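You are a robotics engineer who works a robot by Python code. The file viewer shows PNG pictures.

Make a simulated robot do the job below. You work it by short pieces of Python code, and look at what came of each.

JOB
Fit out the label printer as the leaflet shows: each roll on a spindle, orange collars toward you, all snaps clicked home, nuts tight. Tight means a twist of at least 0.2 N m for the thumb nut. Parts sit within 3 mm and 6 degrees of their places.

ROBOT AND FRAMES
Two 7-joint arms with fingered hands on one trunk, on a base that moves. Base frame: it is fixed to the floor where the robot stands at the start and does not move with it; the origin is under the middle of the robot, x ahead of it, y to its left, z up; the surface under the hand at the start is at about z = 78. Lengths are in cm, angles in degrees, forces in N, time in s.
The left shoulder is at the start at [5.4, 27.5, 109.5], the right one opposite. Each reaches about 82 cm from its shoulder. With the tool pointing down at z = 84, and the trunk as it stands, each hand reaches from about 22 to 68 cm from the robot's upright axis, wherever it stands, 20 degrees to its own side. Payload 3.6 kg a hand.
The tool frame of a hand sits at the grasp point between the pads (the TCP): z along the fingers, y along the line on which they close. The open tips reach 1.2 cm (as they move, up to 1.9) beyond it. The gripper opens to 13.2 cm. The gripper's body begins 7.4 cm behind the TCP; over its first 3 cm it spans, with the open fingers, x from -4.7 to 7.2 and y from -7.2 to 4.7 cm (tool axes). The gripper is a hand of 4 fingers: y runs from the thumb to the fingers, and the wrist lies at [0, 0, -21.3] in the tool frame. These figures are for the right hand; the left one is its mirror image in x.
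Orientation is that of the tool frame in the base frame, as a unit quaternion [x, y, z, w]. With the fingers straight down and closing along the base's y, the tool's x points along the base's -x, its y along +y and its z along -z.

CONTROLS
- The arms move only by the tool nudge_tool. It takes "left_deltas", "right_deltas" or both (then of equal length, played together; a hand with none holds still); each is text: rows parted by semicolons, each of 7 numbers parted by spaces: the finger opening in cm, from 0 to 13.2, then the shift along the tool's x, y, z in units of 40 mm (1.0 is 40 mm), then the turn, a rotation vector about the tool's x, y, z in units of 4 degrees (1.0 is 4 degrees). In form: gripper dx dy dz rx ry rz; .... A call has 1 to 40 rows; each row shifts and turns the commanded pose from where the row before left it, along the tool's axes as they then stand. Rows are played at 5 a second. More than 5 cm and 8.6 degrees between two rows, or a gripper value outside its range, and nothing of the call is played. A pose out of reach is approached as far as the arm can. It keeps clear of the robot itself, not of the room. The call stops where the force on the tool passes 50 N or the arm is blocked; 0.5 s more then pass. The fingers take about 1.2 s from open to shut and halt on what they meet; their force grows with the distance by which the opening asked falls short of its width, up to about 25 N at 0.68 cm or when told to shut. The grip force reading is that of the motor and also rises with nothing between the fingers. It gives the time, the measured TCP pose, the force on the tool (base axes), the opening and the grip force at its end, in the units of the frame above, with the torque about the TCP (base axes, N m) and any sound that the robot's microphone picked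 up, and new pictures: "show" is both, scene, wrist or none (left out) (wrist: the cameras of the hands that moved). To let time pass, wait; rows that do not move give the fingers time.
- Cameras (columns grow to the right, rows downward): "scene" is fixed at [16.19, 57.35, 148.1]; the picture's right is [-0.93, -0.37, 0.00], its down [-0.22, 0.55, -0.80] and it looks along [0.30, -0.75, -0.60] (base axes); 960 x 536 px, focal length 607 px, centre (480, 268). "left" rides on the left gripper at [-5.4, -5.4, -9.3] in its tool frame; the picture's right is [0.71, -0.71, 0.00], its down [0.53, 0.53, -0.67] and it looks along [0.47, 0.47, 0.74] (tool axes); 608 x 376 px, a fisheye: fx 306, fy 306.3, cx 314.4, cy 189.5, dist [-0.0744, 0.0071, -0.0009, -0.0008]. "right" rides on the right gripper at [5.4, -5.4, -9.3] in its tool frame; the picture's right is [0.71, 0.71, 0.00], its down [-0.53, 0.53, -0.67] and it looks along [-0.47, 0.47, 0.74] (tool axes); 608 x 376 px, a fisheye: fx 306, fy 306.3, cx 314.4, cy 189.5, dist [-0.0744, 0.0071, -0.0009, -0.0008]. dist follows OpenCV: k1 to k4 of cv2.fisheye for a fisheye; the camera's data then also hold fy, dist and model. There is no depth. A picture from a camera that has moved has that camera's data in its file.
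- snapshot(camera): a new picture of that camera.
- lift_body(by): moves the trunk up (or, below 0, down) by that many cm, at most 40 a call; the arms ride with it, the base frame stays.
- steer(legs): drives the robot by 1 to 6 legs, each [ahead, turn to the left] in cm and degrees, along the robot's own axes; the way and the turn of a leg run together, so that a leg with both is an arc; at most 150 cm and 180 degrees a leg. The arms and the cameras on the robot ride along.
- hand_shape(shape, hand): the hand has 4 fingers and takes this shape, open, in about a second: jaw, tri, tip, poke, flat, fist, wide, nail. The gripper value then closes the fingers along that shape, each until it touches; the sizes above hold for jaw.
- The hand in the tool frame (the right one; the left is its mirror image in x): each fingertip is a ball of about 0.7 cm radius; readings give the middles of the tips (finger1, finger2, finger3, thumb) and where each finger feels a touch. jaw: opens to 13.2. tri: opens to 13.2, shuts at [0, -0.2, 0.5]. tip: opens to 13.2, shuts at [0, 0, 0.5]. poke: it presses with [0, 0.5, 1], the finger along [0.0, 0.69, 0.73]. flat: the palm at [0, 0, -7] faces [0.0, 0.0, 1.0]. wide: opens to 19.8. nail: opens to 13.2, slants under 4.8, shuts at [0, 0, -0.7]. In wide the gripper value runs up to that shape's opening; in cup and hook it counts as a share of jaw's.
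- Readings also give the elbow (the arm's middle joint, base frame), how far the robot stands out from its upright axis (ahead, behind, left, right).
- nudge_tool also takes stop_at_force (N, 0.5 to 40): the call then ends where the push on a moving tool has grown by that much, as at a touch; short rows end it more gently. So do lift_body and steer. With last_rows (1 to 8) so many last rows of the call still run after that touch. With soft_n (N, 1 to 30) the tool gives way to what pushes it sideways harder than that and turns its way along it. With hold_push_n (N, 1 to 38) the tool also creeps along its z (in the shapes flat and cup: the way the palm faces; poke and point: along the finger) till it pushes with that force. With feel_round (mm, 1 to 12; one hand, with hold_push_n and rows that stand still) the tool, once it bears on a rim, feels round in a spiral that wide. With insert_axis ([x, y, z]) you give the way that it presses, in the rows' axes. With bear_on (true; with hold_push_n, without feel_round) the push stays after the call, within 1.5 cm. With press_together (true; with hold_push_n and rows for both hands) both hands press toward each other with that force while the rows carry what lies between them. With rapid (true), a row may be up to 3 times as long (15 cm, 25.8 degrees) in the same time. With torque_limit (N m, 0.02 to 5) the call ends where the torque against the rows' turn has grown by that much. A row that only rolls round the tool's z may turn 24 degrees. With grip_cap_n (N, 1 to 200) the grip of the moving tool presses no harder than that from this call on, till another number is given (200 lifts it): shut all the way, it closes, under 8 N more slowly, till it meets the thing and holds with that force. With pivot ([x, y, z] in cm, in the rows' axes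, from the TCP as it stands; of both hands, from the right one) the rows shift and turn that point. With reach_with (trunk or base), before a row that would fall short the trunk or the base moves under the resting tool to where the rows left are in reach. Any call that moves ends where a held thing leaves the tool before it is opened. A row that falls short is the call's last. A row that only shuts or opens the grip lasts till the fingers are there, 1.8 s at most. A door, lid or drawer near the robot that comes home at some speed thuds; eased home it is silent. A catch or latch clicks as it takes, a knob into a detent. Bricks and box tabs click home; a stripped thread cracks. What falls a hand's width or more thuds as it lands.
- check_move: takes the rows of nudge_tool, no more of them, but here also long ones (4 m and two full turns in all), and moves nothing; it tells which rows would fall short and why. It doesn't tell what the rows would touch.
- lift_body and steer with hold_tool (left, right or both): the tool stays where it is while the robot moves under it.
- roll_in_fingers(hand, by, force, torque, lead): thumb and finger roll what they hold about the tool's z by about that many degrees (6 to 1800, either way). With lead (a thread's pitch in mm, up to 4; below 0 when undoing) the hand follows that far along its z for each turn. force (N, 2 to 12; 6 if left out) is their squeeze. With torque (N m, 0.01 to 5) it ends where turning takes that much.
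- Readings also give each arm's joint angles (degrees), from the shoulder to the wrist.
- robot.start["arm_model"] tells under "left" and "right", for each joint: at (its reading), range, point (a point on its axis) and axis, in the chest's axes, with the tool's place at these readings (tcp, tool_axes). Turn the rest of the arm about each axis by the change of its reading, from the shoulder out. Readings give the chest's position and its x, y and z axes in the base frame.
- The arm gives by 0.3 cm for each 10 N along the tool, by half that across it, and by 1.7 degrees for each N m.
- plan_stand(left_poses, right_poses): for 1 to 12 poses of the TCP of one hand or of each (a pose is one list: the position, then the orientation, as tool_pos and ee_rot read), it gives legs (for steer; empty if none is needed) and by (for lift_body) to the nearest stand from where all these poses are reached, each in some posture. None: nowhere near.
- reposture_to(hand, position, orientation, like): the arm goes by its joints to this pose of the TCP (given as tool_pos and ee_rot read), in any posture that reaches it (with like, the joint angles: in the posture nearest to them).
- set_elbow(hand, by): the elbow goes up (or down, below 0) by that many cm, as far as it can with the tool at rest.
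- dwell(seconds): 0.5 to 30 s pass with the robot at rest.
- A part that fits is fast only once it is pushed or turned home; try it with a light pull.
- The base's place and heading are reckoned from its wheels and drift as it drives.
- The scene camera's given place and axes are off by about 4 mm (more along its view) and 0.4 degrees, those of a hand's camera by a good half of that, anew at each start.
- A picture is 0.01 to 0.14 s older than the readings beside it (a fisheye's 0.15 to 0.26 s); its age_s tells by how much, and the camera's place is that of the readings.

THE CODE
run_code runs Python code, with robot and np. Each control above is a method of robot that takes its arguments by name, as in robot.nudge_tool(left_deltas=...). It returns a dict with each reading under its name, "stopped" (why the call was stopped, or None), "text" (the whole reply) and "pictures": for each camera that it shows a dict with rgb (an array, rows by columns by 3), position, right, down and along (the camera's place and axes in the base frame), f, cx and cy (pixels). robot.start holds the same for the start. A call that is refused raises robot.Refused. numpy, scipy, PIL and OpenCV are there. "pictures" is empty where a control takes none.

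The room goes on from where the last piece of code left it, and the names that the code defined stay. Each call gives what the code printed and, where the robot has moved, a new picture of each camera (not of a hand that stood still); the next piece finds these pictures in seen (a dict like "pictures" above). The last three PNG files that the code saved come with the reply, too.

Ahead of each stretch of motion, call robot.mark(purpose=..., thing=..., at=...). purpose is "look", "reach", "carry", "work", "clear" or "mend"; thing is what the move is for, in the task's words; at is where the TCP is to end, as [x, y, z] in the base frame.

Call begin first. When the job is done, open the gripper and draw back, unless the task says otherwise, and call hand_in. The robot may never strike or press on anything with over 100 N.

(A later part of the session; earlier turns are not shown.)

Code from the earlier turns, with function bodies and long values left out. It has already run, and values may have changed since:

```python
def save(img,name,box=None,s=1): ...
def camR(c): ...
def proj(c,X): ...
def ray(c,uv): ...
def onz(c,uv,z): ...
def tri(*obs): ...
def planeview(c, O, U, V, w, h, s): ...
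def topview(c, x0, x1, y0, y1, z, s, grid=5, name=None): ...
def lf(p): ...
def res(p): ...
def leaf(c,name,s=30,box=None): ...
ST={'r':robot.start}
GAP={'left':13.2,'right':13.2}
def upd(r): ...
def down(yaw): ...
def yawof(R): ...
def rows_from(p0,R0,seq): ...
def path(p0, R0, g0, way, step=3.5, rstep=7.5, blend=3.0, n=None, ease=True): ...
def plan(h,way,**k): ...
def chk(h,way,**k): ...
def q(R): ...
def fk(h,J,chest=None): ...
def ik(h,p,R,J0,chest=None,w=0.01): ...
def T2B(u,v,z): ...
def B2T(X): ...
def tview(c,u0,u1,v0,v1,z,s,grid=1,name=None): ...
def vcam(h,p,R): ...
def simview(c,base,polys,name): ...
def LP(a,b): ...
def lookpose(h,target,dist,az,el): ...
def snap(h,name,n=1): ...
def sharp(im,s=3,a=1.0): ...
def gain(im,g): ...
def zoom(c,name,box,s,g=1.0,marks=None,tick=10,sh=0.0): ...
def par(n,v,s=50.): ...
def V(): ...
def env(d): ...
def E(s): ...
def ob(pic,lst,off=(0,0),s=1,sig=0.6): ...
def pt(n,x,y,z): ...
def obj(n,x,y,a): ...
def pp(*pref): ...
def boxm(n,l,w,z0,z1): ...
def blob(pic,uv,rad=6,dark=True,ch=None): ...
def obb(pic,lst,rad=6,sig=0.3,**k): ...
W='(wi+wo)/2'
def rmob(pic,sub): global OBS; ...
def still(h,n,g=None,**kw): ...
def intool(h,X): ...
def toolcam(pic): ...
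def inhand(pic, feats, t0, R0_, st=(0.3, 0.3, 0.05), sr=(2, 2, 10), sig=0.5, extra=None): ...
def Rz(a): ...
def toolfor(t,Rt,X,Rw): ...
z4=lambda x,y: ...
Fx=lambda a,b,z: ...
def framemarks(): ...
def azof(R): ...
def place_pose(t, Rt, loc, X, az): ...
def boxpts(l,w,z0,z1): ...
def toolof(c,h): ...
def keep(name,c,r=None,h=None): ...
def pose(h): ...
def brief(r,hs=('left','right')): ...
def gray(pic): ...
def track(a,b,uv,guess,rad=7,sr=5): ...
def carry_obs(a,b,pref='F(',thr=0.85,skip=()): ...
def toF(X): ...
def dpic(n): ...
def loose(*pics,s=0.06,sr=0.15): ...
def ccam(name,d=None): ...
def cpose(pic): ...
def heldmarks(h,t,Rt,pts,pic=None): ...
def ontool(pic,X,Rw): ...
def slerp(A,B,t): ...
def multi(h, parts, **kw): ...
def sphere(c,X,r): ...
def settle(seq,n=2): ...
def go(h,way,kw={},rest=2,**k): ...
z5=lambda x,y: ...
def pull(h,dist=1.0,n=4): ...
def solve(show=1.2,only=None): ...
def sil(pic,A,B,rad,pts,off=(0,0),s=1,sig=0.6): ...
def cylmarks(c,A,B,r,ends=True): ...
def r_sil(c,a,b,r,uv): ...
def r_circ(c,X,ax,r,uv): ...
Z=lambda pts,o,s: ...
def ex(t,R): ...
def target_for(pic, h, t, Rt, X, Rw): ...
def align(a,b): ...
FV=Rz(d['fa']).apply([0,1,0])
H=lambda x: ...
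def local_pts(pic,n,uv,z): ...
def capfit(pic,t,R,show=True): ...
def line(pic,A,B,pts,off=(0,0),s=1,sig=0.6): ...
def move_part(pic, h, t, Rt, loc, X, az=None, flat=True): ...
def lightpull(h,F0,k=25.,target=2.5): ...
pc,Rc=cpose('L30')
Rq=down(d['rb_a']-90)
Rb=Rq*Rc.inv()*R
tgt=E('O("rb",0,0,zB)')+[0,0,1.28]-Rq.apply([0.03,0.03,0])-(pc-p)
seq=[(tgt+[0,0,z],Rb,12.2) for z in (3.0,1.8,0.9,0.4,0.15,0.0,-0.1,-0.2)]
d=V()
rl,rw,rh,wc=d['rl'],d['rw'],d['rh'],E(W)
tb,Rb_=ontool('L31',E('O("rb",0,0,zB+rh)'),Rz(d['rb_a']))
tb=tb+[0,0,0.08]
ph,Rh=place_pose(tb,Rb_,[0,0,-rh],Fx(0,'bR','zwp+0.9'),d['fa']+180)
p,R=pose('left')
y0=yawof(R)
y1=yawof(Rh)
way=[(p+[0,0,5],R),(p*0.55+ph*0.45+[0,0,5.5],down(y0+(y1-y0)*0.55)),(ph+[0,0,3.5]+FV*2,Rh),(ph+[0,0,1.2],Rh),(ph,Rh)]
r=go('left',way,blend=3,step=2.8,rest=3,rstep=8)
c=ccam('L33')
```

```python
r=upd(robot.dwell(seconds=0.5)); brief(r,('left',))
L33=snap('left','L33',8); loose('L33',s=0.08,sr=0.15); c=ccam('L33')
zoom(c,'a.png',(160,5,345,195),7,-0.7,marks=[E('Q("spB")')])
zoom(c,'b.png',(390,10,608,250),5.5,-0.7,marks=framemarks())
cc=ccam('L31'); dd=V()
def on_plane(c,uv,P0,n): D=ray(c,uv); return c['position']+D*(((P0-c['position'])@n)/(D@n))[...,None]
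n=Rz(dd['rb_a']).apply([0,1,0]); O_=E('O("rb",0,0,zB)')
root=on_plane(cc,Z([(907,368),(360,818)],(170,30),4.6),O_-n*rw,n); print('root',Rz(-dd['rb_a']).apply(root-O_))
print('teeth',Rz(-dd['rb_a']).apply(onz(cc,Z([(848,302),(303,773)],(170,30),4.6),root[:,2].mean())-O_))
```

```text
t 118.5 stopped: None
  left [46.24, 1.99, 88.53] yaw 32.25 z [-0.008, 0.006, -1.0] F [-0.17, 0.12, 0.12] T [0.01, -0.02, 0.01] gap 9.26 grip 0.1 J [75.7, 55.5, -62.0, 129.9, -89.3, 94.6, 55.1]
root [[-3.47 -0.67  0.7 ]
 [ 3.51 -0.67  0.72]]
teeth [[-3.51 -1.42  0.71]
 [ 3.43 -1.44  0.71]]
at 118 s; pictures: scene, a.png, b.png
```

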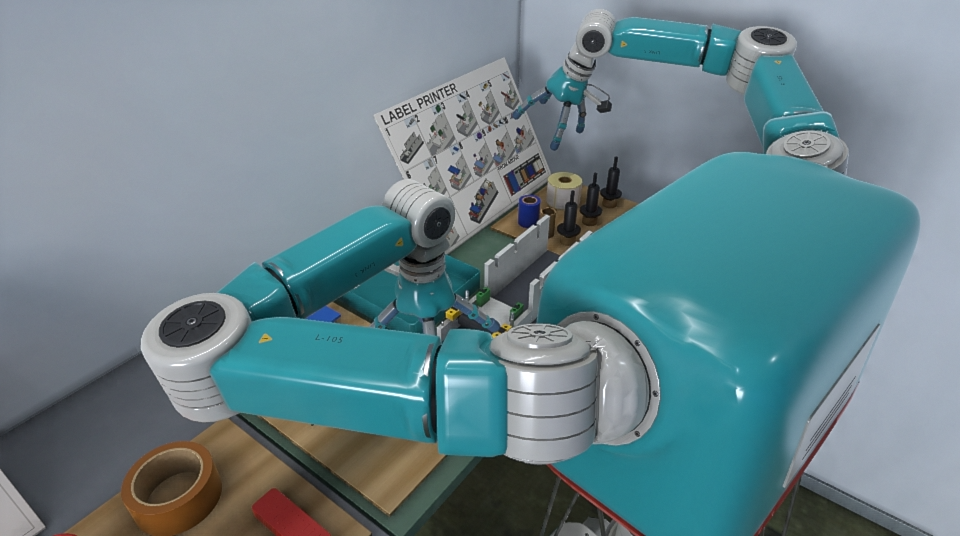

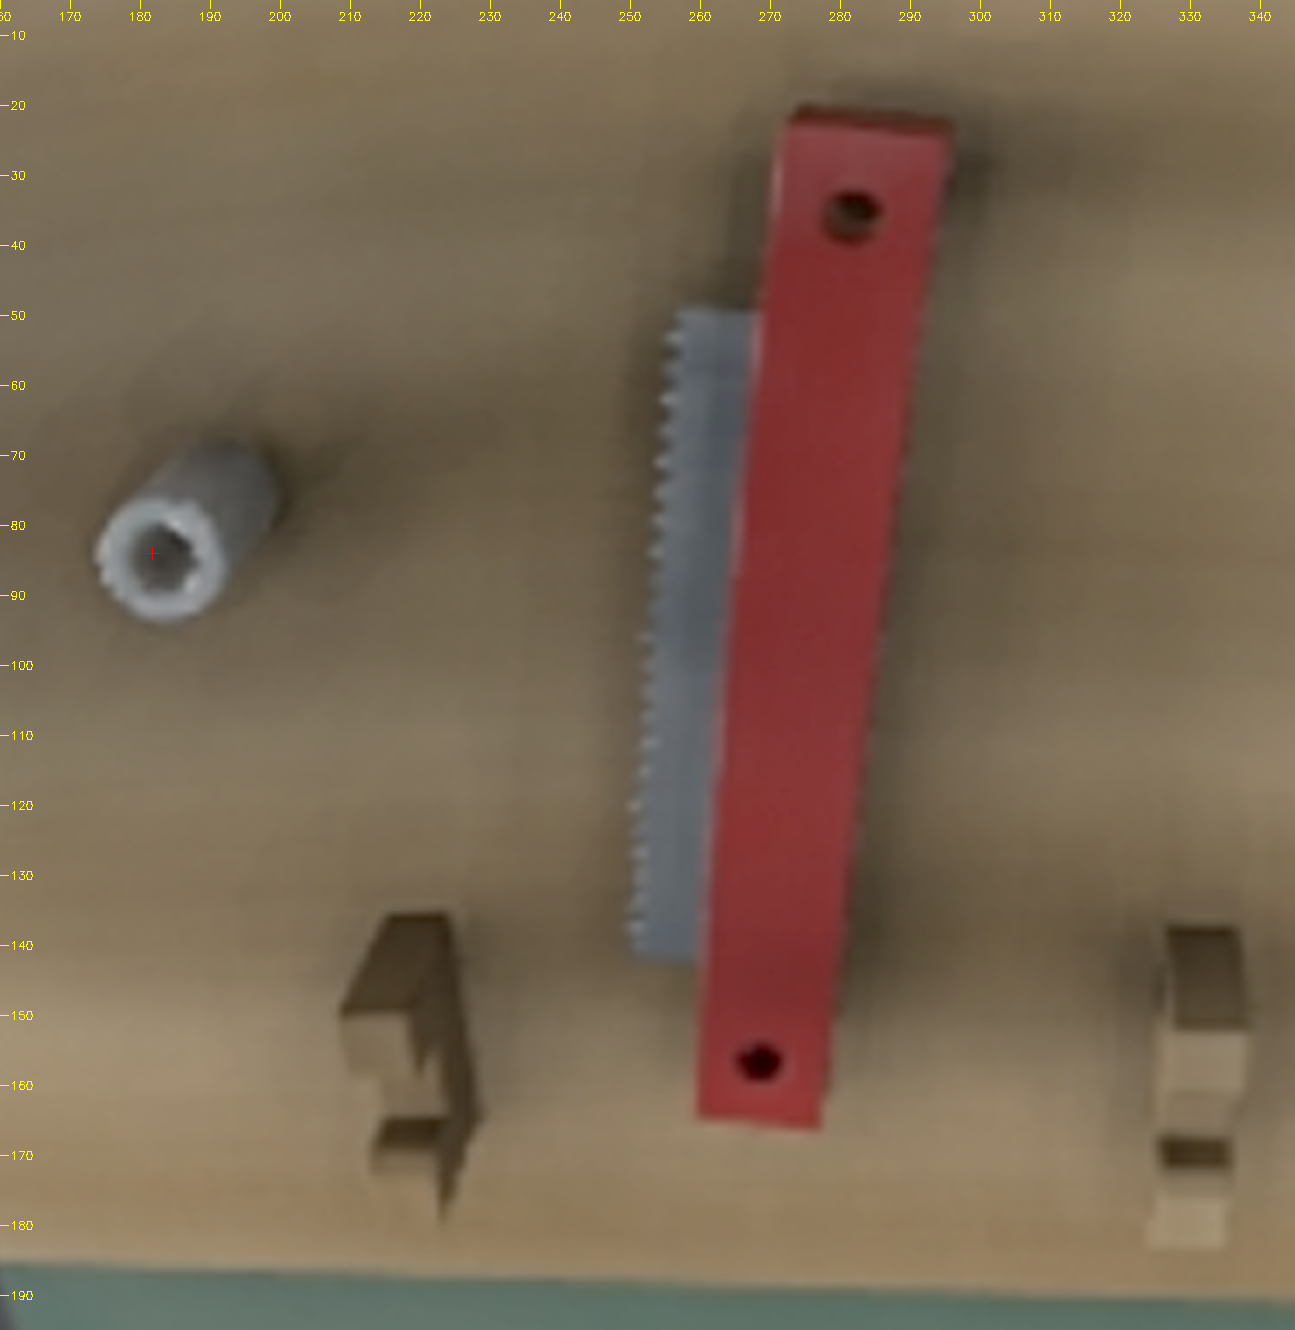

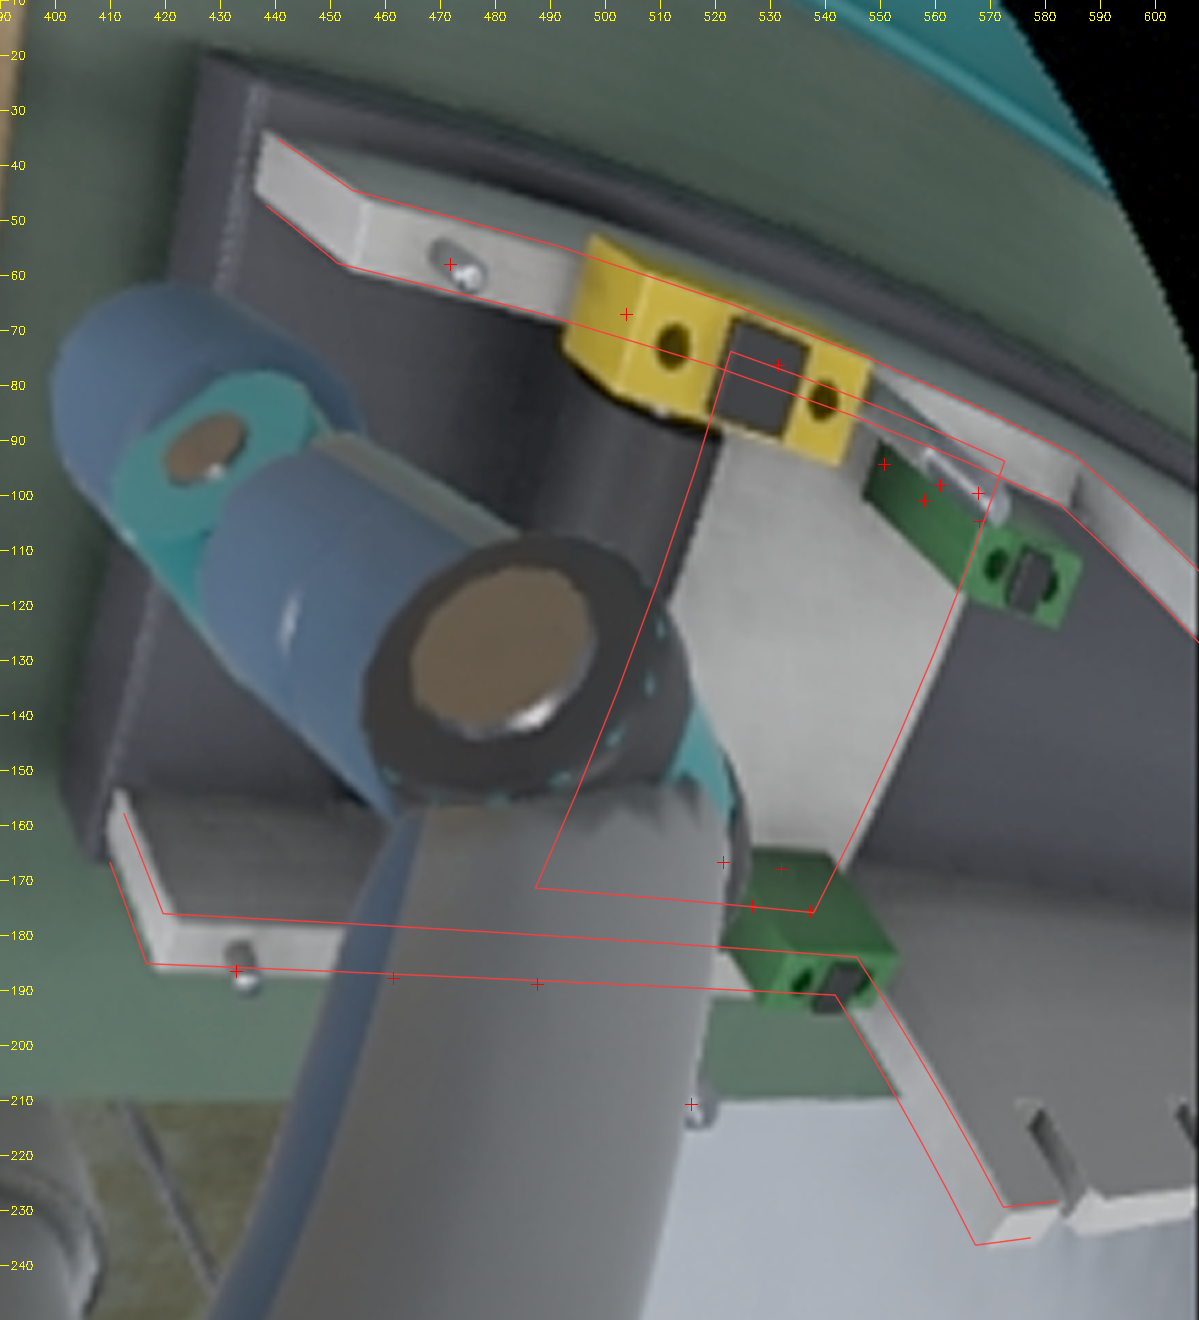

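```python
o=(390,10);s=5.5
ob('L33',[('F(wo,bF,zl)',(368,200)),('F(wi,bF,zl)',(352,268)),(f'F({W},bR,zwp)',(466,273)),(f'F(-{W},bR,zwp)',(245,978)),('F(-wi,bF,zl)',(170,922)),('F(-wo,bF,zl)',(152,972)),('F(-wi,bT,zt)',(1010,1213)),('F(-wo,bT,zt)',(984,1249)),('F(gAa,gAb+gb,zd+gh+gAz)',(996,565))],o,s)
par('yBz',0.05,0.1); ob('L33',[(f'F({W},bY0,zl+yh+yBz)',(674,346)),(f'F({W},bY1,zl+yh+yBz)',(823,401))],o,s)
obb('L33',[('Q("spB")',(183,84.8))],rad=7)
obj('r2',46,5.5,165); par('blz',0.5,0.5); par('blw',1.42,0.3)
o=(160,5);s=7
ob('L33',[(f'O("r2",{W},0,zB+rh)',(760,1061)),(f'O("r2",-{W},0,zB+rh)',(851,217)),('O("r2",rl,-rw,zB+rh)',(695,1117)),('O("r2",rl,rw,zB+rh)',(822,1130)),('O("r2",-rl,-rw,zB+rh)',(783,121)),('O("r2",-rl,rw,zB+rh)',(955,134)),('O("r2",3.48,-blw+0.07,zB+blz)',(634,955)),('O("r2",-3.48,-blw+0.07,zB+blz)',(679,308))],o,s)
solve(2); pp('r2','bl','yBz','L33'); d=V()
print(toF(E('O("r2",0,0,zB)')),toF(E('Q("spB")')), toF(onz(ccam('L33'),Z([(385,1040),(1205,1060)],o,s),80.6)))
```

```text
Q("spB") [183.04  84.78] dia cm 0.62
rms 0.41 n 469
    L13 F(-wi,bD0,zd) [-1.3  2.4]
    L19 O("rb",-(wi+wo)/2,0,zB+rh) [-1.7  0.1]
L33_dx=0.05±0.03; L33_wx=0.07±0.11; L33_dy=0.10±0.03; L33_wy=-0.00±0.13; L33_dz=-0.09±0.03; L33_wz=0.01±0.09; yBz=0.09±0.05; r2_x=46.06±0.03; r2_y=4.69±0.03; r2_a=158.32±0.21; blz=0.78±0.08; blw=1.50±0.04
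[-0.86 20.17 78.8 ] [ 0.85 26.14 80.28] [[-4.52 24.49 80.6 ]
 [-4.53 16.18 80.6 ]]
at 118 s; pictures: none, as the robot has not moved
```

```python
import inspect
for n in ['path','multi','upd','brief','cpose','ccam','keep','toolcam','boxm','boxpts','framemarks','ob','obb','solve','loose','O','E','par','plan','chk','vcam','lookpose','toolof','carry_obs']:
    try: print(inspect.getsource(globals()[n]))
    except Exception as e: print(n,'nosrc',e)
c=ccam('L33')
zoom(c,'a.png',(0,0,608,376),2,marks=None,tick=50)
cs=snap('scene','S5')
zoom(cs,'b.png',(0,0,960,536),1.5,tick=50)
print(pose('left')[0],yawof(pose('left')[1]))
```

```text
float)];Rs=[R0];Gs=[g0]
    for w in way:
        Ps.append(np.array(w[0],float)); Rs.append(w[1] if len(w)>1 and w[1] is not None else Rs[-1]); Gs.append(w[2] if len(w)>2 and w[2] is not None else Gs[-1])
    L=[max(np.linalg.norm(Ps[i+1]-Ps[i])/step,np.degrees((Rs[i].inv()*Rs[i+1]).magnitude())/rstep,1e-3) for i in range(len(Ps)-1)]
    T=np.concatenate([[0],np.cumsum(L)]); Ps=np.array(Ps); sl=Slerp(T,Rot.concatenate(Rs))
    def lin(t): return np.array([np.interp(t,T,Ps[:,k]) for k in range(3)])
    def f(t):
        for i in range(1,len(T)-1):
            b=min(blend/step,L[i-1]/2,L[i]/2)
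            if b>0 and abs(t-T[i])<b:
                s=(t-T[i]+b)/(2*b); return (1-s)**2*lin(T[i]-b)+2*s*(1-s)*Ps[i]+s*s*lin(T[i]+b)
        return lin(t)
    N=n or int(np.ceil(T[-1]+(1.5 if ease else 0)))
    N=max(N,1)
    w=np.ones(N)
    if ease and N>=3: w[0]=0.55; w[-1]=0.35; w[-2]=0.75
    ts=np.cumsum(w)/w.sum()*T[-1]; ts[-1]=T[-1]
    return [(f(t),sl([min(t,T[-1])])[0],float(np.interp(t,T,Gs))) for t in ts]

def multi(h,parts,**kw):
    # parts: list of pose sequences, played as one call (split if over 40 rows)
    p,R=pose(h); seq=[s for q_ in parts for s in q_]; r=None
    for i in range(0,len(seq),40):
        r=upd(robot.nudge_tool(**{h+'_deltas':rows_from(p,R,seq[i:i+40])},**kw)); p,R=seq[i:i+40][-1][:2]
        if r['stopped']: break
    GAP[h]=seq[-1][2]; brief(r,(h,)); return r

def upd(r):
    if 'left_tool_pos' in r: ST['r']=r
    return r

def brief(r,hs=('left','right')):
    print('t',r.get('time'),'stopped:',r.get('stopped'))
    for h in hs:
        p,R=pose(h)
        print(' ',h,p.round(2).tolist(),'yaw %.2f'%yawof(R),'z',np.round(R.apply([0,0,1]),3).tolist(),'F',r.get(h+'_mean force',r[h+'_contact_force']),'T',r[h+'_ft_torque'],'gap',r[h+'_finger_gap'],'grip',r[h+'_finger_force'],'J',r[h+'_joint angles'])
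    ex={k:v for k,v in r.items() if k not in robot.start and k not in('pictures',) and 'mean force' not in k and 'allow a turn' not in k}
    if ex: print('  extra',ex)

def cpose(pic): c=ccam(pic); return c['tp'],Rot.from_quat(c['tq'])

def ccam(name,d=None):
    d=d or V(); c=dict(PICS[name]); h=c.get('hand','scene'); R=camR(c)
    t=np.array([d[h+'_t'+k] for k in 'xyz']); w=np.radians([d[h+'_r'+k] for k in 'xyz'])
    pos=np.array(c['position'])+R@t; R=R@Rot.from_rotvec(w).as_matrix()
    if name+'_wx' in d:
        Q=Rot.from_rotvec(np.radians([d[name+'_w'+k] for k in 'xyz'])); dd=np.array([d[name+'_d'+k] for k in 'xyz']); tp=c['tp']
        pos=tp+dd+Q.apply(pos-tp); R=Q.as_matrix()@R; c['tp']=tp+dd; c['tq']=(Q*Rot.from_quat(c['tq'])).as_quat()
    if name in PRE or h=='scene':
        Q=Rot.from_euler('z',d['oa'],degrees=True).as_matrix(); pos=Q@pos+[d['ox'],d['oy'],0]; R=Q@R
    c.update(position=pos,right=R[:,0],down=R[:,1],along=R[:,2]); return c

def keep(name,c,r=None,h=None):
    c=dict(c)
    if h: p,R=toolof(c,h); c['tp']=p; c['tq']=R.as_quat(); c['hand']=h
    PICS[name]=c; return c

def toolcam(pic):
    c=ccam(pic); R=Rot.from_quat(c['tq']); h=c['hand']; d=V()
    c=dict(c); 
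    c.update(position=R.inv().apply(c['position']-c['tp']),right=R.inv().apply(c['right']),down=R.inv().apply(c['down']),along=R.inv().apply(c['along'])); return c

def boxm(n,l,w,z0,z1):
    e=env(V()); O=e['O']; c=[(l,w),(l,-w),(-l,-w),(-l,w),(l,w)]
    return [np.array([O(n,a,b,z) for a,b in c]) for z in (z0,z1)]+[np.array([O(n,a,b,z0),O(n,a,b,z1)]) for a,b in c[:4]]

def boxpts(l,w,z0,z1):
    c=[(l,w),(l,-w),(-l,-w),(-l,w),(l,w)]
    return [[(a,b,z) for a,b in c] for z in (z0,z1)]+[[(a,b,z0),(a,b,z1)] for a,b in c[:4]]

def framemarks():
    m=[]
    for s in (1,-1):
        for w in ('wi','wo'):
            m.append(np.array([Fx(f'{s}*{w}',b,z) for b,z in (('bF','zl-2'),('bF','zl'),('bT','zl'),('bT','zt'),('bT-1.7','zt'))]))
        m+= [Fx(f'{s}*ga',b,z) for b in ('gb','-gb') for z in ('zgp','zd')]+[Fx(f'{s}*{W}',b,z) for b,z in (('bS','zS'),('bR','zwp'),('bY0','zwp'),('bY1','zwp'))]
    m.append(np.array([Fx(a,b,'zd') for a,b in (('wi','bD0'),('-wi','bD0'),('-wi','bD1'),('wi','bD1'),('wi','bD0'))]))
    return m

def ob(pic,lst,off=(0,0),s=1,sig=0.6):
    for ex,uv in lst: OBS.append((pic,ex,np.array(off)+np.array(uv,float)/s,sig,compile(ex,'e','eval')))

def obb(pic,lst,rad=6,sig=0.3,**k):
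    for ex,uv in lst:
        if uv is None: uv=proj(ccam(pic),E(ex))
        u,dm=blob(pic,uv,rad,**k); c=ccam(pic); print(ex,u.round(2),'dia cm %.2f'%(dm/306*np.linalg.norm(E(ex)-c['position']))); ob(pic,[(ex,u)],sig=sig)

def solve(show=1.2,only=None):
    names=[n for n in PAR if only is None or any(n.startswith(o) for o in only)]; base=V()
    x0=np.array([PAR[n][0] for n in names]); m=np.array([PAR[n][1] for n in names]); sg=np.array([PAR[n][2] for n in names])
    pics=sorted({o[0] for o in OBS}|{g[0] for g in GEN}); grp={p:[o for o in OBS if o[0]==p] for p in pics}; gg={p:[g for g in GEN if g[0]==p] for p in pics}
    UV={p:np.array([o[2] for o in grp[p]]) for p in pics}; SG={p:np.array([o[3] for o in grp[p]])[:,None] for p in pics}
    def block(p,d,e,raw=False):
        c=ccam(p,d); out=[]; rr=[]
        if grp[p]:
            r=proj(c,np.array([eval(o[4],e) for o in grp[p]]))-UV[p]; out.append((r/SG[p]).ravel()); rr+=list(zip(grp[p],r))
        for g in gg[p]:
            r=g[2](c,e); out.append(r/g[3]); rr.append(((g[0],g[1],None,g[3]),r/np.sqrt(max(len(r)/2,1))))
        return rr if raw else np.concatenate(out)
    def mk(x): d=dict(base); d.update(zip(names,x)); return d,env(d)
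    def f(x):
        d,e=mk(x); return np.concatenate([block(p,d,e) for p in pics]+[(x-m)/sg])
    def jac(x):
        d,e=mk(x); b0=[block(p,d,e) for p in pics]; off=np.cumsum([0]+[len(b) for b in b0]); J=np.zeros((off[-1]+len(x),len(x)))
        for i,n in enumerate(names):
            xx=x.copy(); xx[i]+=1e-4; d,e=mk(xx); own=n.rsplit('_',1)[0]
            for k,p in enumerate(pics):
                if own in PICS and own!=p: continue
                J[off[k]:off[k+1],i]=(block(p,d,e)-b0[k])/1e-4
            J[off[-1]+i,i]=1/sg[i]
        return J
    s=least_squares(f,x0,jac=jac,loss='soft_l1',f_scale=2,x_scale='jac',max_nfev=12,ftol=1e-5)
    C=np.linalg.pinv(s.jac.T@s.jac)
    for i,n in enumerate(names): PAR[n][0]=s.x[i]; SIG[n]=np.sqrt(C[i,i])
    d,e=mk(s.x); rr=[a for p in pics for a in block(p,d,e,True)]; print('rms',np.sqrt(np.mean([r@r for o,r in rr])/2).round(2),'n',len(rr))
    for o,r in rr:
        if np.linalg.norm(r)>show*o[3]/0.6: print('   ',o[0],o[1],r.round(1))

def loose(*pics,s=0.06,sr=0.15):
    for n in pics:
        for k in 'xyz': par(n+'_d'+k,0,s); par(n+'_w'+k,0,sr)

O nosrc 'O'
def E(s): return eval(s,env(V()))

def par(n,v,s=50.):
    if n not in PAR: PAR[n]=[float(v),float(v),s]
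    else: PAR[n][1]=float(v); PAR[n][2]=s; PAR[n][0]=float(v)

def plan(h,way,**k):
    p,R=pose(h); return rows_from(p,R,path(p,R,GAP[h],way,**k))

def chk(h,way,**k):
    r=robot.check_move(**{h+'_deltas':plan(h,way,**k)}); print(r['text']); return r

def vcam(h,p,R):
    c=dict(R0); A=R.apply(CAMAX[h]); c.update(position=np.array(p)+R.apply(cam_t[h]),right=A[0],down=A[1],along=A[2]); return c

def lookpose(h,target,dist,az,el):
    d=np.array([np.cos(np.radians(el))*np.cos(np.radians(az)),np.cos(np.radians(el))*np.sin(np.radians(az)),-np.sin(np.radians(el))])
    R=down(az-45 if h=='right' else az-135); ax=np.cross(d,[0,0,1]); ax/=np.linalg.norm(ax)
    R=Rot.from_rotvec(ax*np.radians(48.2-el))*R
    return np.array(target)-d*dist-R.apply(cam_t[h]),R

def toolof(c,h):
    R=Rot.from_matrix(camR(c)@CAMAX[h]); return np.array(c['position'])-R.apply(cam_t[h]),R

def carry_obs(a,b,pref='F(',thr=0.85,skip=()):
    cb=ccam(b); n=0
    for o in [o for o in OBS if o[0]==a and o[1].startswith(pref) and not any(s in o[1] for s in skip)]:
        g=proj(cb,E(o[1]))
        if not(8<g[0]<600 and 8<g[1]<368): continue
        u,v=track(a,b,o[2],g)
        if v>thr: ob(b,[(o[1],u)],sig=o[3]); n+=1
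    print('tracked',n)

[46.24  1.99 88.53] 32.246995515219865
at 118 s; pictures: a.png, b.png
```

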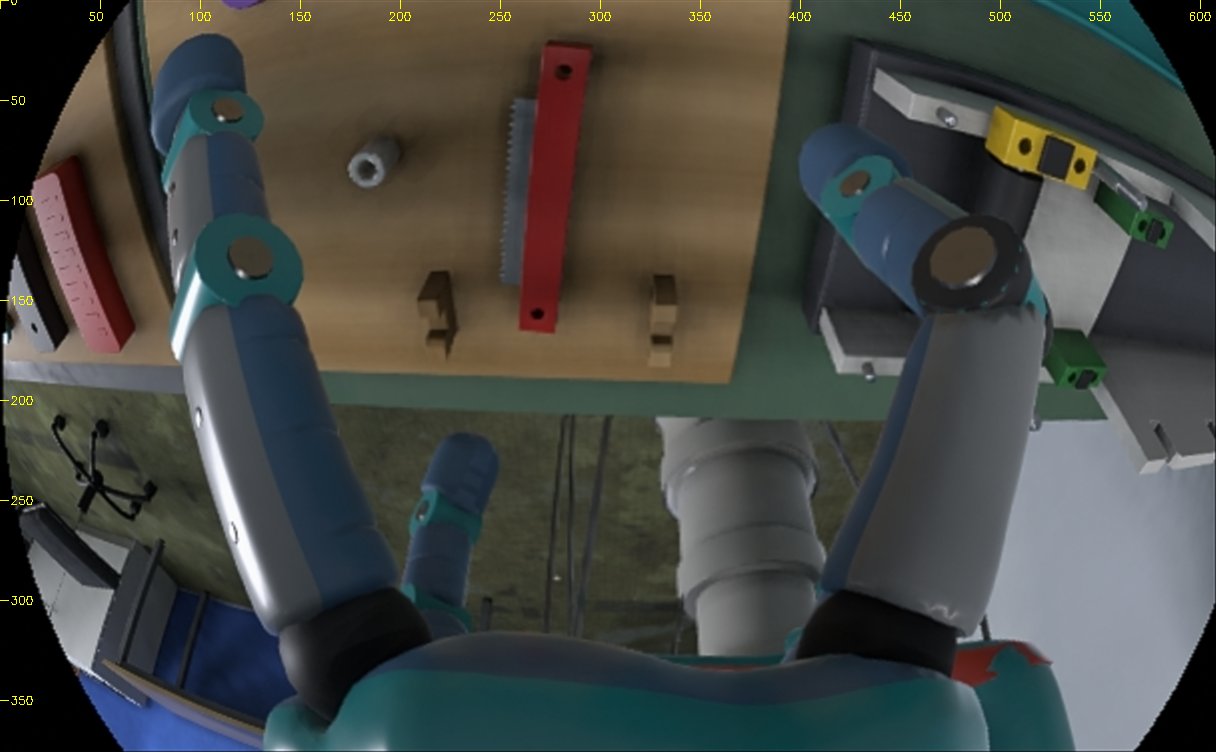

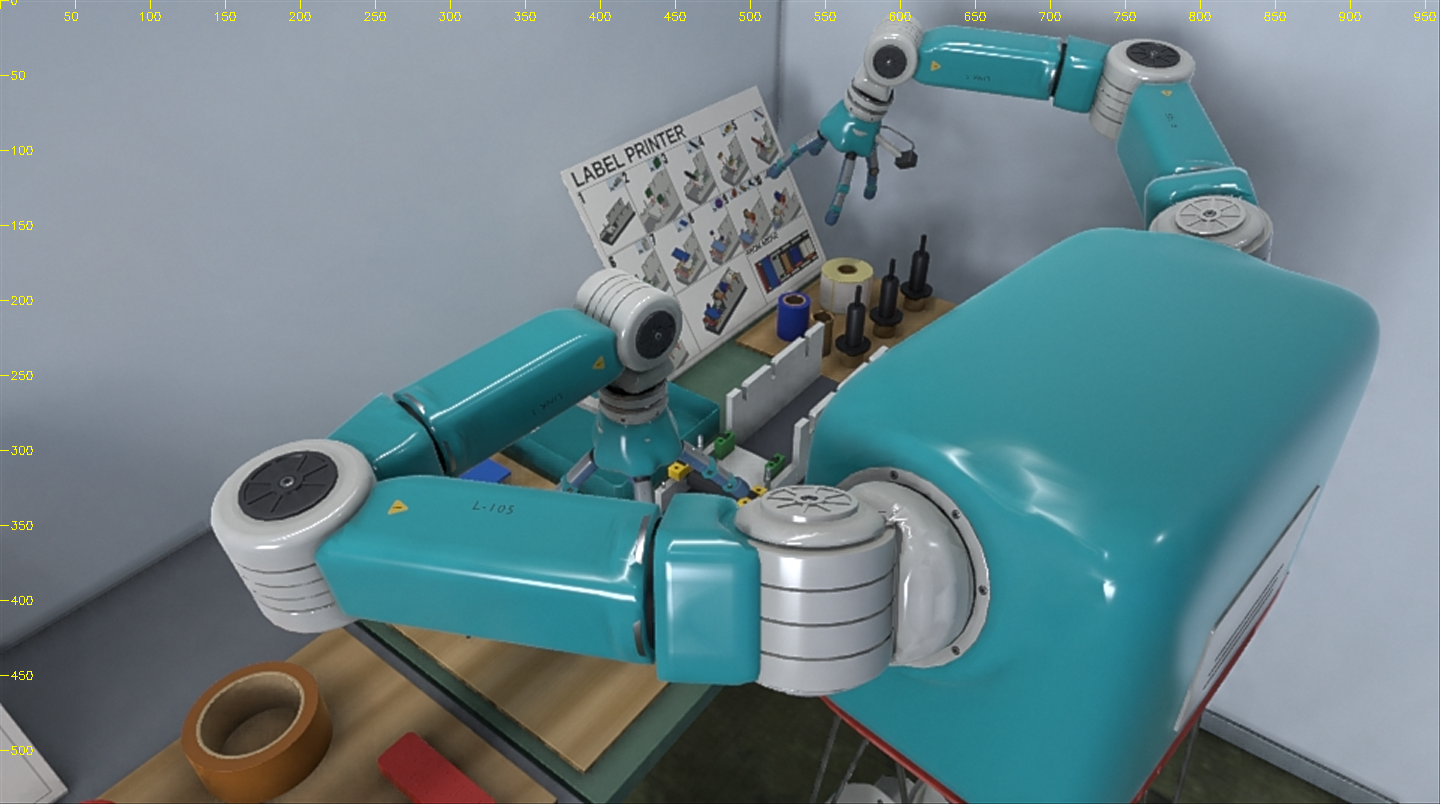

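```python
d=V(); print({k:round(v,3) for k,v in d.items() if k.startswith('r2') or k in('rl','rw','rh','wc')})
G=E('O("r2",0,-0.37,0)'); print(G)
az=d['r2_a'] if 'r2_a' in d else None
print(az)
yaw=23.3
tgt=np.array([G[0],G[1],80.15])
robot.mark(purpose='mend',thing='red tear bar',at=tgt.round(1).tolist())
r=upd(robot.hand_shape(shape='jaw',hand='left')); GAP['left']=13.2
r=go('left',[((G[0],G[1],83.0),down(yaw),5.4),(tgt,down(yaw),5.4)],rest=3,step=2.2,blend=1.5)
c=snap('left','L34')
zoom(ccam('L34'),'a.png',(150,0,480,300),3,marks=boxm('r2',d['rl'],d['rw'],78.85,78.85+d['rh']),tick=20)
print({k:v for k,v in r.items() if 'left' in k and ('tip' in k or 'touch' in k)})
```

```text
{'rh': np.float64(0.941), 'rl': np.float64(5.384), 'rw': np.float64(0.675), 'r2_x': np.float64(46.065), 'r2_y': np.float64(4.689), 'r2_a': np.float64(158.316)}
[46.2   5.03  0.  ]
158.3157314203487
t 121.7 stopped: None
  left [46.39, 4.85, 80.21] yaw 23.63 z [0.002, 0.0, -1.0] F [1.46, -0.25, 1.58] T [0.03, 0.07, -0.04] gap 5.54 grip 0.1 J [64.6, 58.1, -68.5, 132.3, -103.9, 88.3, 43.5]
  extra {'left_touch': [None, [0.37, 5.04, -0.62], [3.52, -0.01, 1.29], None]}
{'left_fingertips': [[-3.62, -0.07, 0.48], [0.01, 3.23, 0.45], [3.46, 0.06, 0.56], [0.02, -3.5, 0.42]], 'left_touch': [None, [0.37, 5.04, -0.62], [3.52, -0.01, 1.29], None]}
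at 122 s; pictures: scene, left, a.png
```

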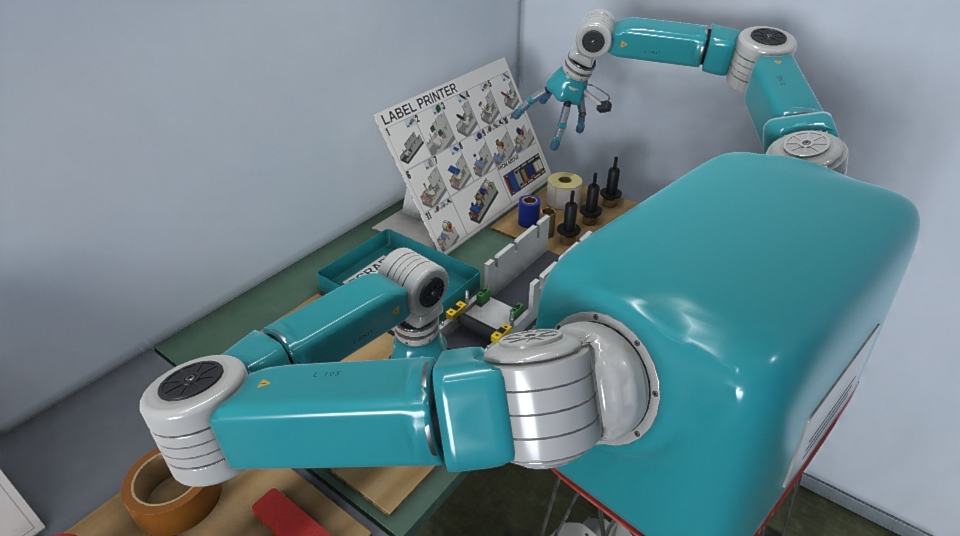

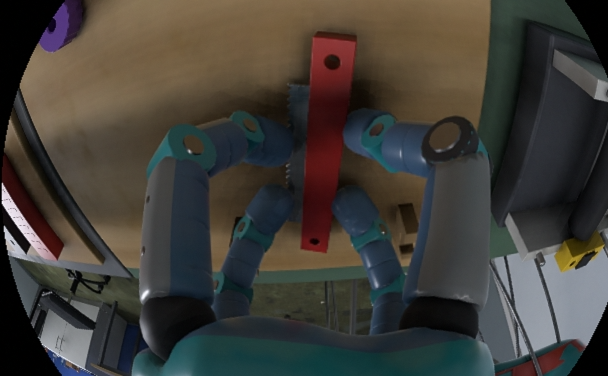

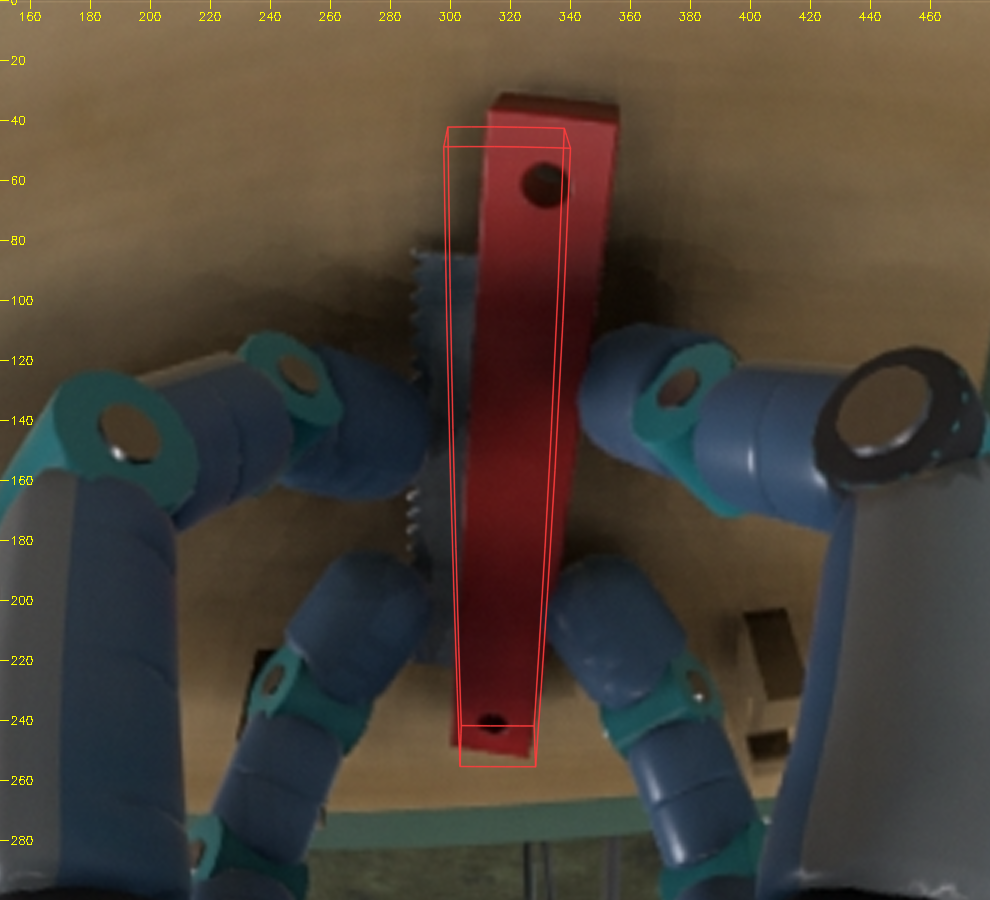

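```python
r2_=robot.snapshot(camera='left'); print(r2_['text'][:1500])
c=snap('left','L34',3)
p,R=cpose('L34')
tips=np.array(ST['r']['left_fingertips']); print(tips)
m=[]
for t_ in tips: 
    m.append(p+R.apply(t_))
print(proj(ccam('L34'),np.array(m)))
zoom(ccam('L34'),'a.png',(150,0,480,300),3,g=1.4,marks=m,tick=20)
```

```text
taken
[[-3.62 -0.07  0.48]
 [ 0.01  3.23  0.45]
 [ 3.46  0.06  0.56]
 [ 0.02 -3.5   0.42]]
[[241.12 116.95]
 [261.35 211.66]
 [362.34 212.98]
 [378.46 120.95]]
at 122 s; pictures: a.png
```

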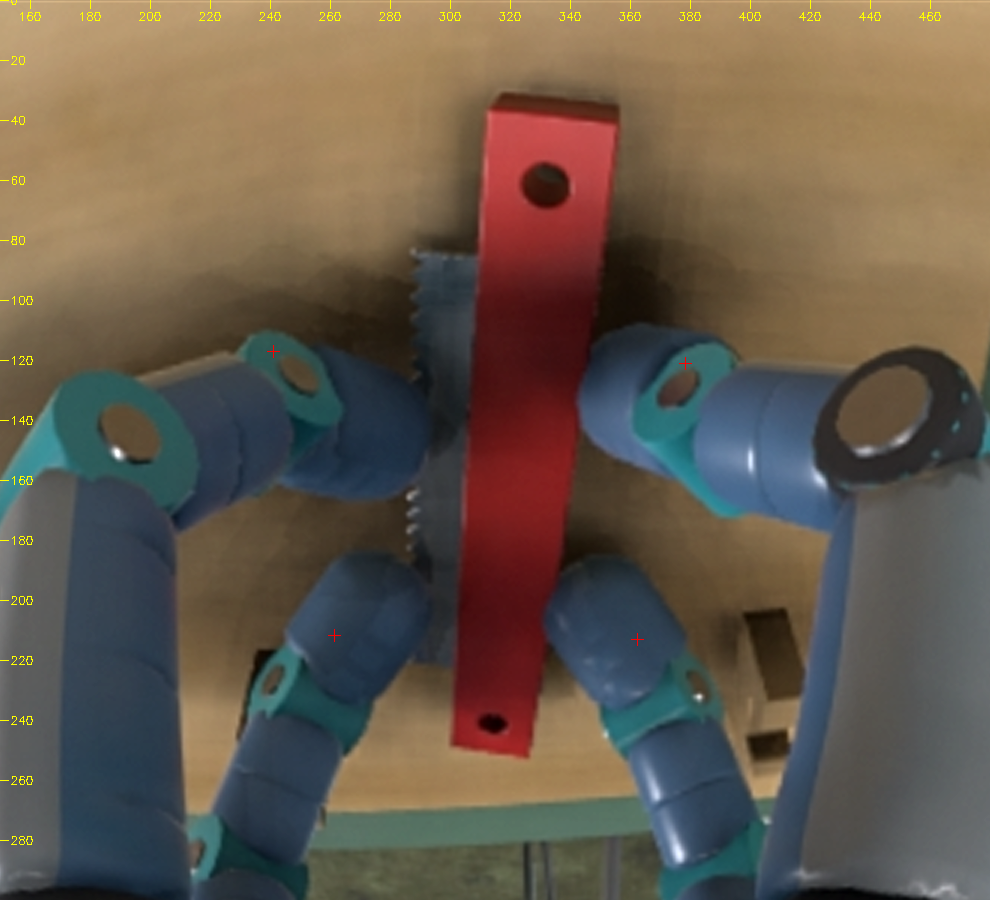

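```python
r=upd(robot.dwell(seconds=0.5)); brief(r,('left',)); print(r['left_fingertips'])
c=snap('left','L34',3)
p,R=cpose('L34')
m=[p+R.apply(t_) for t_ in np.array(r['left_fingertips'])]
zoom(ccam('L34'),'a.png',(150,0,480,300),3,g=1.4,marks=m,tick=20)
```

```text
t 122.2 stopped: None
  left [46.4, 4.83, 80.21] yaw 23.50 z [0.001, -0.0, -1.0] F [2.49, -2.09, 2.03] T [0.03, 0.04, -0.04] gap 5.48 grip 0.0 J [64.6, 58.1, -68.5, 132.2, -103.8, 88.3, 43.4]
  extra {'left_touch': [[-3.38, -0.14, 1.31], [0.45, 4.99, -0.72], [3.61, -0.07, 1.29], None]}
[[-3.41, -0.03, 0.47], [-0.03, 3.24, 0.46], [3.53, 0.04, 0.49], [-0.05, -3.37, 0.46]]
at 122 s; pictures: scene, a.png
```

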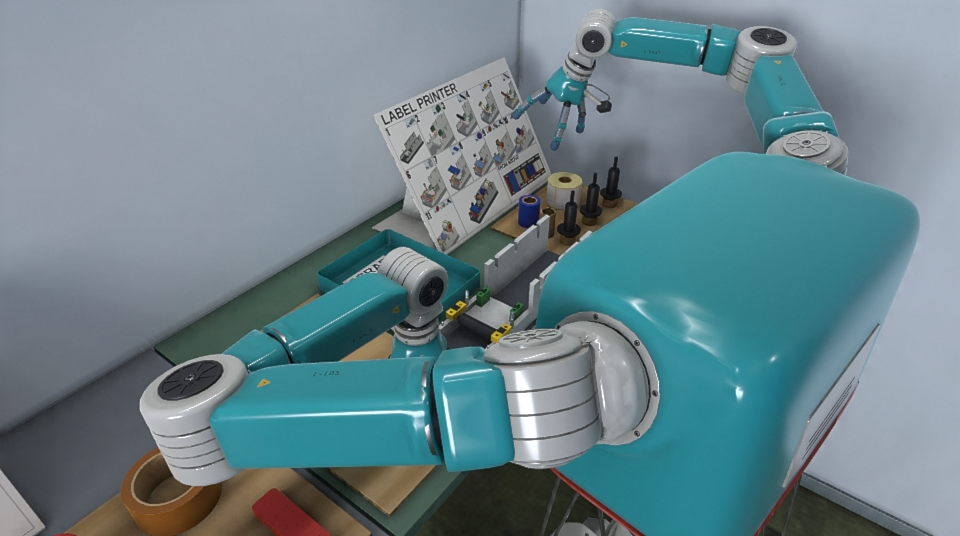

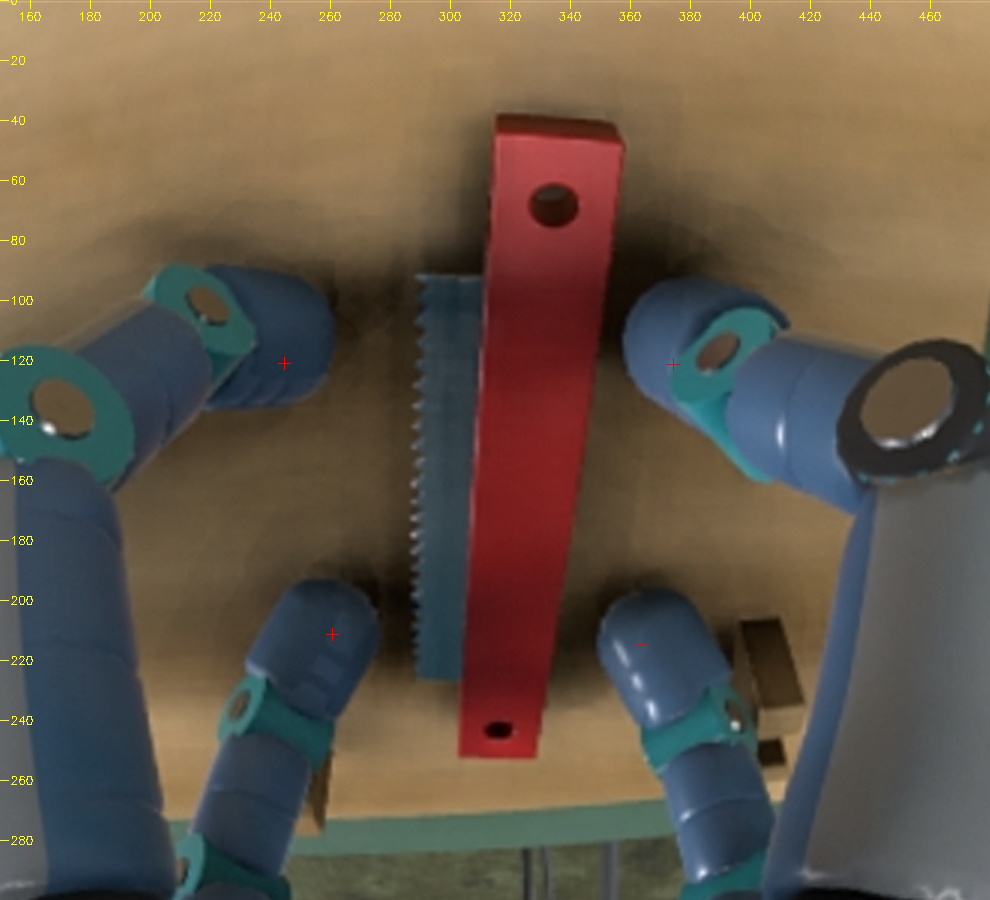

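```python
robot.mark(purpose='mend',thing='red tear bar',at=[46.3,4.9,80.2])
r=still('left',5,g=0,grip_cap_n=18)
print(r['left_fingertips'])
c=snap('left','L35',3)
p,R=cpose('L35')
m=[p+R.apply(t_) for t_ in np.array(r['left_fingertips'])]
zoom(ccam('L35'),'a.png',(200,0,420,300),3.5,g=1.4,marks=m,tick=20)
```

```text
t 123.9 stopped: None
  left [46.2, 5.08, 80.14] yaw 23.53 z [-0.001, 0.001, -1.0] F [0.14, -0.43, 1.99] T [0.02, -0.02, -0.01] gap 3.14 grip 18.3 J [64.5, 58.1, -68.6, 132.4, -103.9, 88.3, 43.6]
  extra {'left_touch': [[-1.82, -0.2, 0.44], [0.18, 1.74, 0.35], [1.83, 0.25, 0.51], [-0.26, -1.77, 0.5]]}
[[-1.99, 0.02, 0.45], [-0.03, 2.05, 0.4], [2.04, 0.01, 0.46], [-0.04, -2.06, 0.55]]
at 124 s; pictures: scene, left, a.png
```

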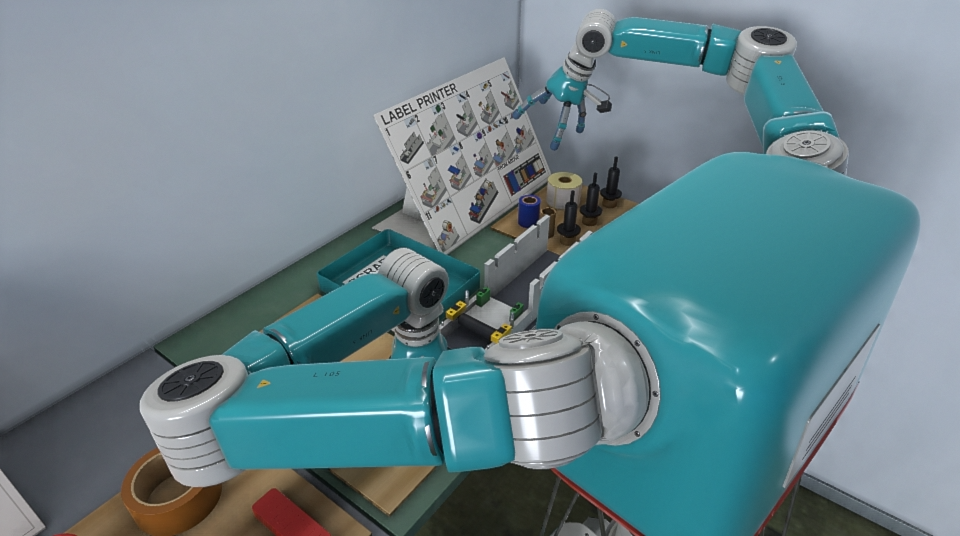

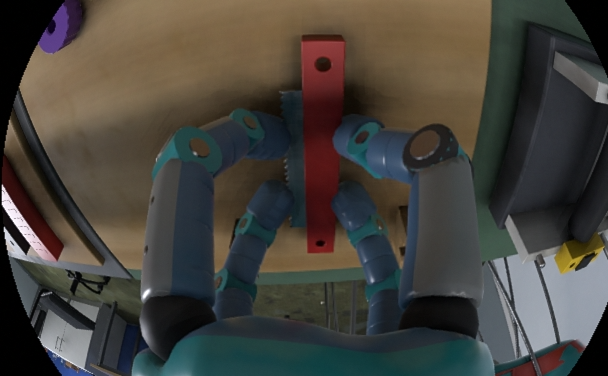

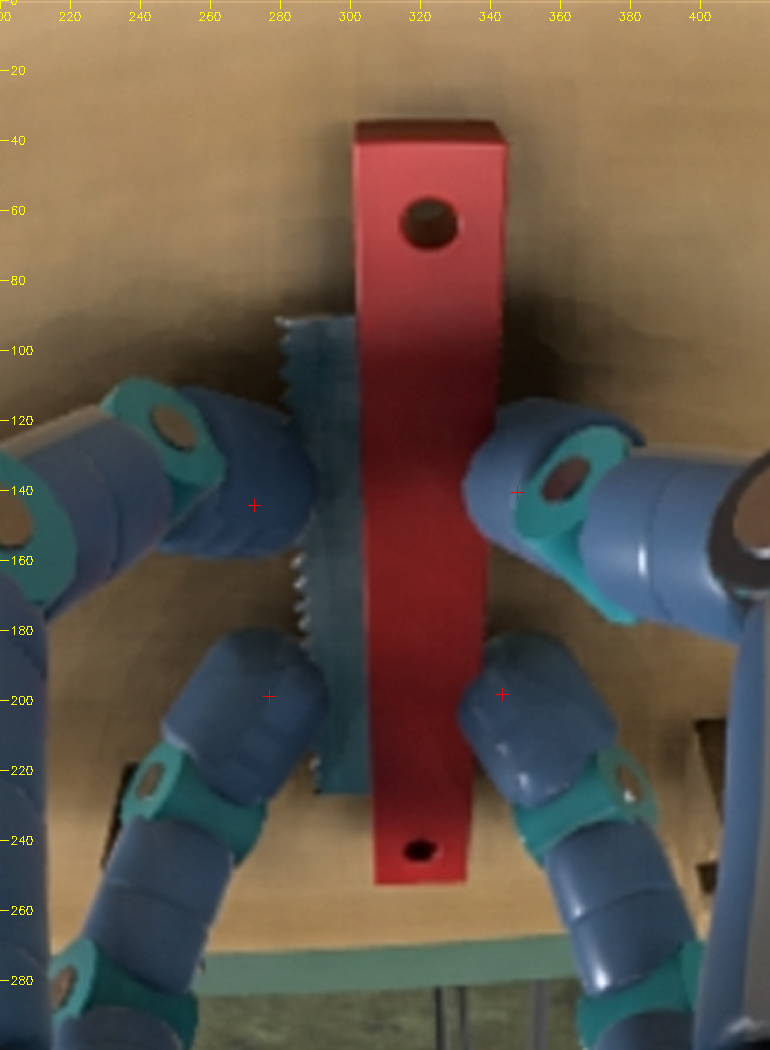

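```python
def barfeats(pic,h0,h1,cor):
    d=V(); l,w,hh=d['rl'],d['rw'],d['rh']; wc_=(d['wi']+d['wo'])/2
    u0,_=blob(pic,h0,9); u1,_=blob(pic,h1,6); print(u0,u1)
    f=[((-wc_,0,hh),h0,0.5),((wc_,0,hh),u1,0.4)]
    for k,(sx,sy,z) in enumerate([(-1,-1,hh),(-1,1,hh),(1,-1,hh),(1,1,hh),(-1,-1,0),(-1,1,0)]):
        if k<len(cor): f.append(((sx*l,sy*w,z),cor[k],0.7))
    return f
p,R=cpose('L35')
Rw=Rz(158.5); t0=R.inv().apply(np.array([46.3,4.75,78.85])-p); R0_=R.inv()*Rw
f=barfeats('L35',(322.5,63.7),(320.2,242.8),[(301.3,40.8),(345,41),(307,252.6),(333.3,252.3),(302.5,34.6),(341,34.6)])
tb,Rb=inhand('L35',f,t0,R0_,st=(0.5,0.5,0.1),sr=(3,3,10))
print((R*Rb).as_euler('ZYX',degrees=True), p+R.apply(tb))
d=V()
X=Fx(0,'bR',84.15); pt_,Rt_=place_pose(tb,Rb,(0,0,0),X,d['fa']+180); print(pt_,yawof(Rt_))
robot.mark(purpose='carry',thing='red tear bar',at=(pt_-[0,0,1.2]).round(1).tolist())
p,R=pose('left')
r=go('left',[(p+[0,0,6.3],R),(pt_+[0,0,1.0],Rt_),(pt_,Rt_)],rest=4,step=2.2,blend=2.0)
print(r['left_fingertips'])
c=snap('left','L36',3)
zoom(ccam('L36'),'a.png',(220,0,460,300),3.5,g=1.3,marks=framemarks(),tick=20)
```

```text
[322.91  64.2 ] [319.86 242.77]
in hand t [ 0.25 -0.35  1.31] d [ 0.21 -0.01  0.02] drot [-0.63 -0.48 -0.19] sig [0.03 0.02 0.06 0.8  0.8  0.11] res [[0.2, 0.4], [0.2, 0.0], [0.1, -0.4], [-0.7, -0.3], [0.0, 0.0], [-0.7, -0.0], [-0.3, -0.1], [0.5, 0.1]]
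[158.69  -0.11  -0.78] [46.11  4.65 78.83]
[44.15 -5.51 85.46] 29.80464325357434
t 127.2 stopped: None
  left [44.19, -5.47, 85.48] yaw 29.57 z [0.005, -0.005, -1.0] F [0.03, -0.06, -0.14] T [-0.01, -0.02, -0.03] gap 3.14 grip 17.9 J [78.3, 39.9, -67.6, 120.6, -96.0, 93.8, 58.2]
  extra {'left_touch': [[-1.73, -0.15, 0.41], [0.2, 1.79, 0.37], [1.9, 0.29, 0.5], [-0.14, -1.72, 0.28]]}
[[-1.99, 0.02, 0.45], [-0.03, 2.05, 0.4], [2.04, 0.01, 0.46], [-0.04, -2.06, 0.55]]
at 127 s; pictures: scene, left, a.png
```

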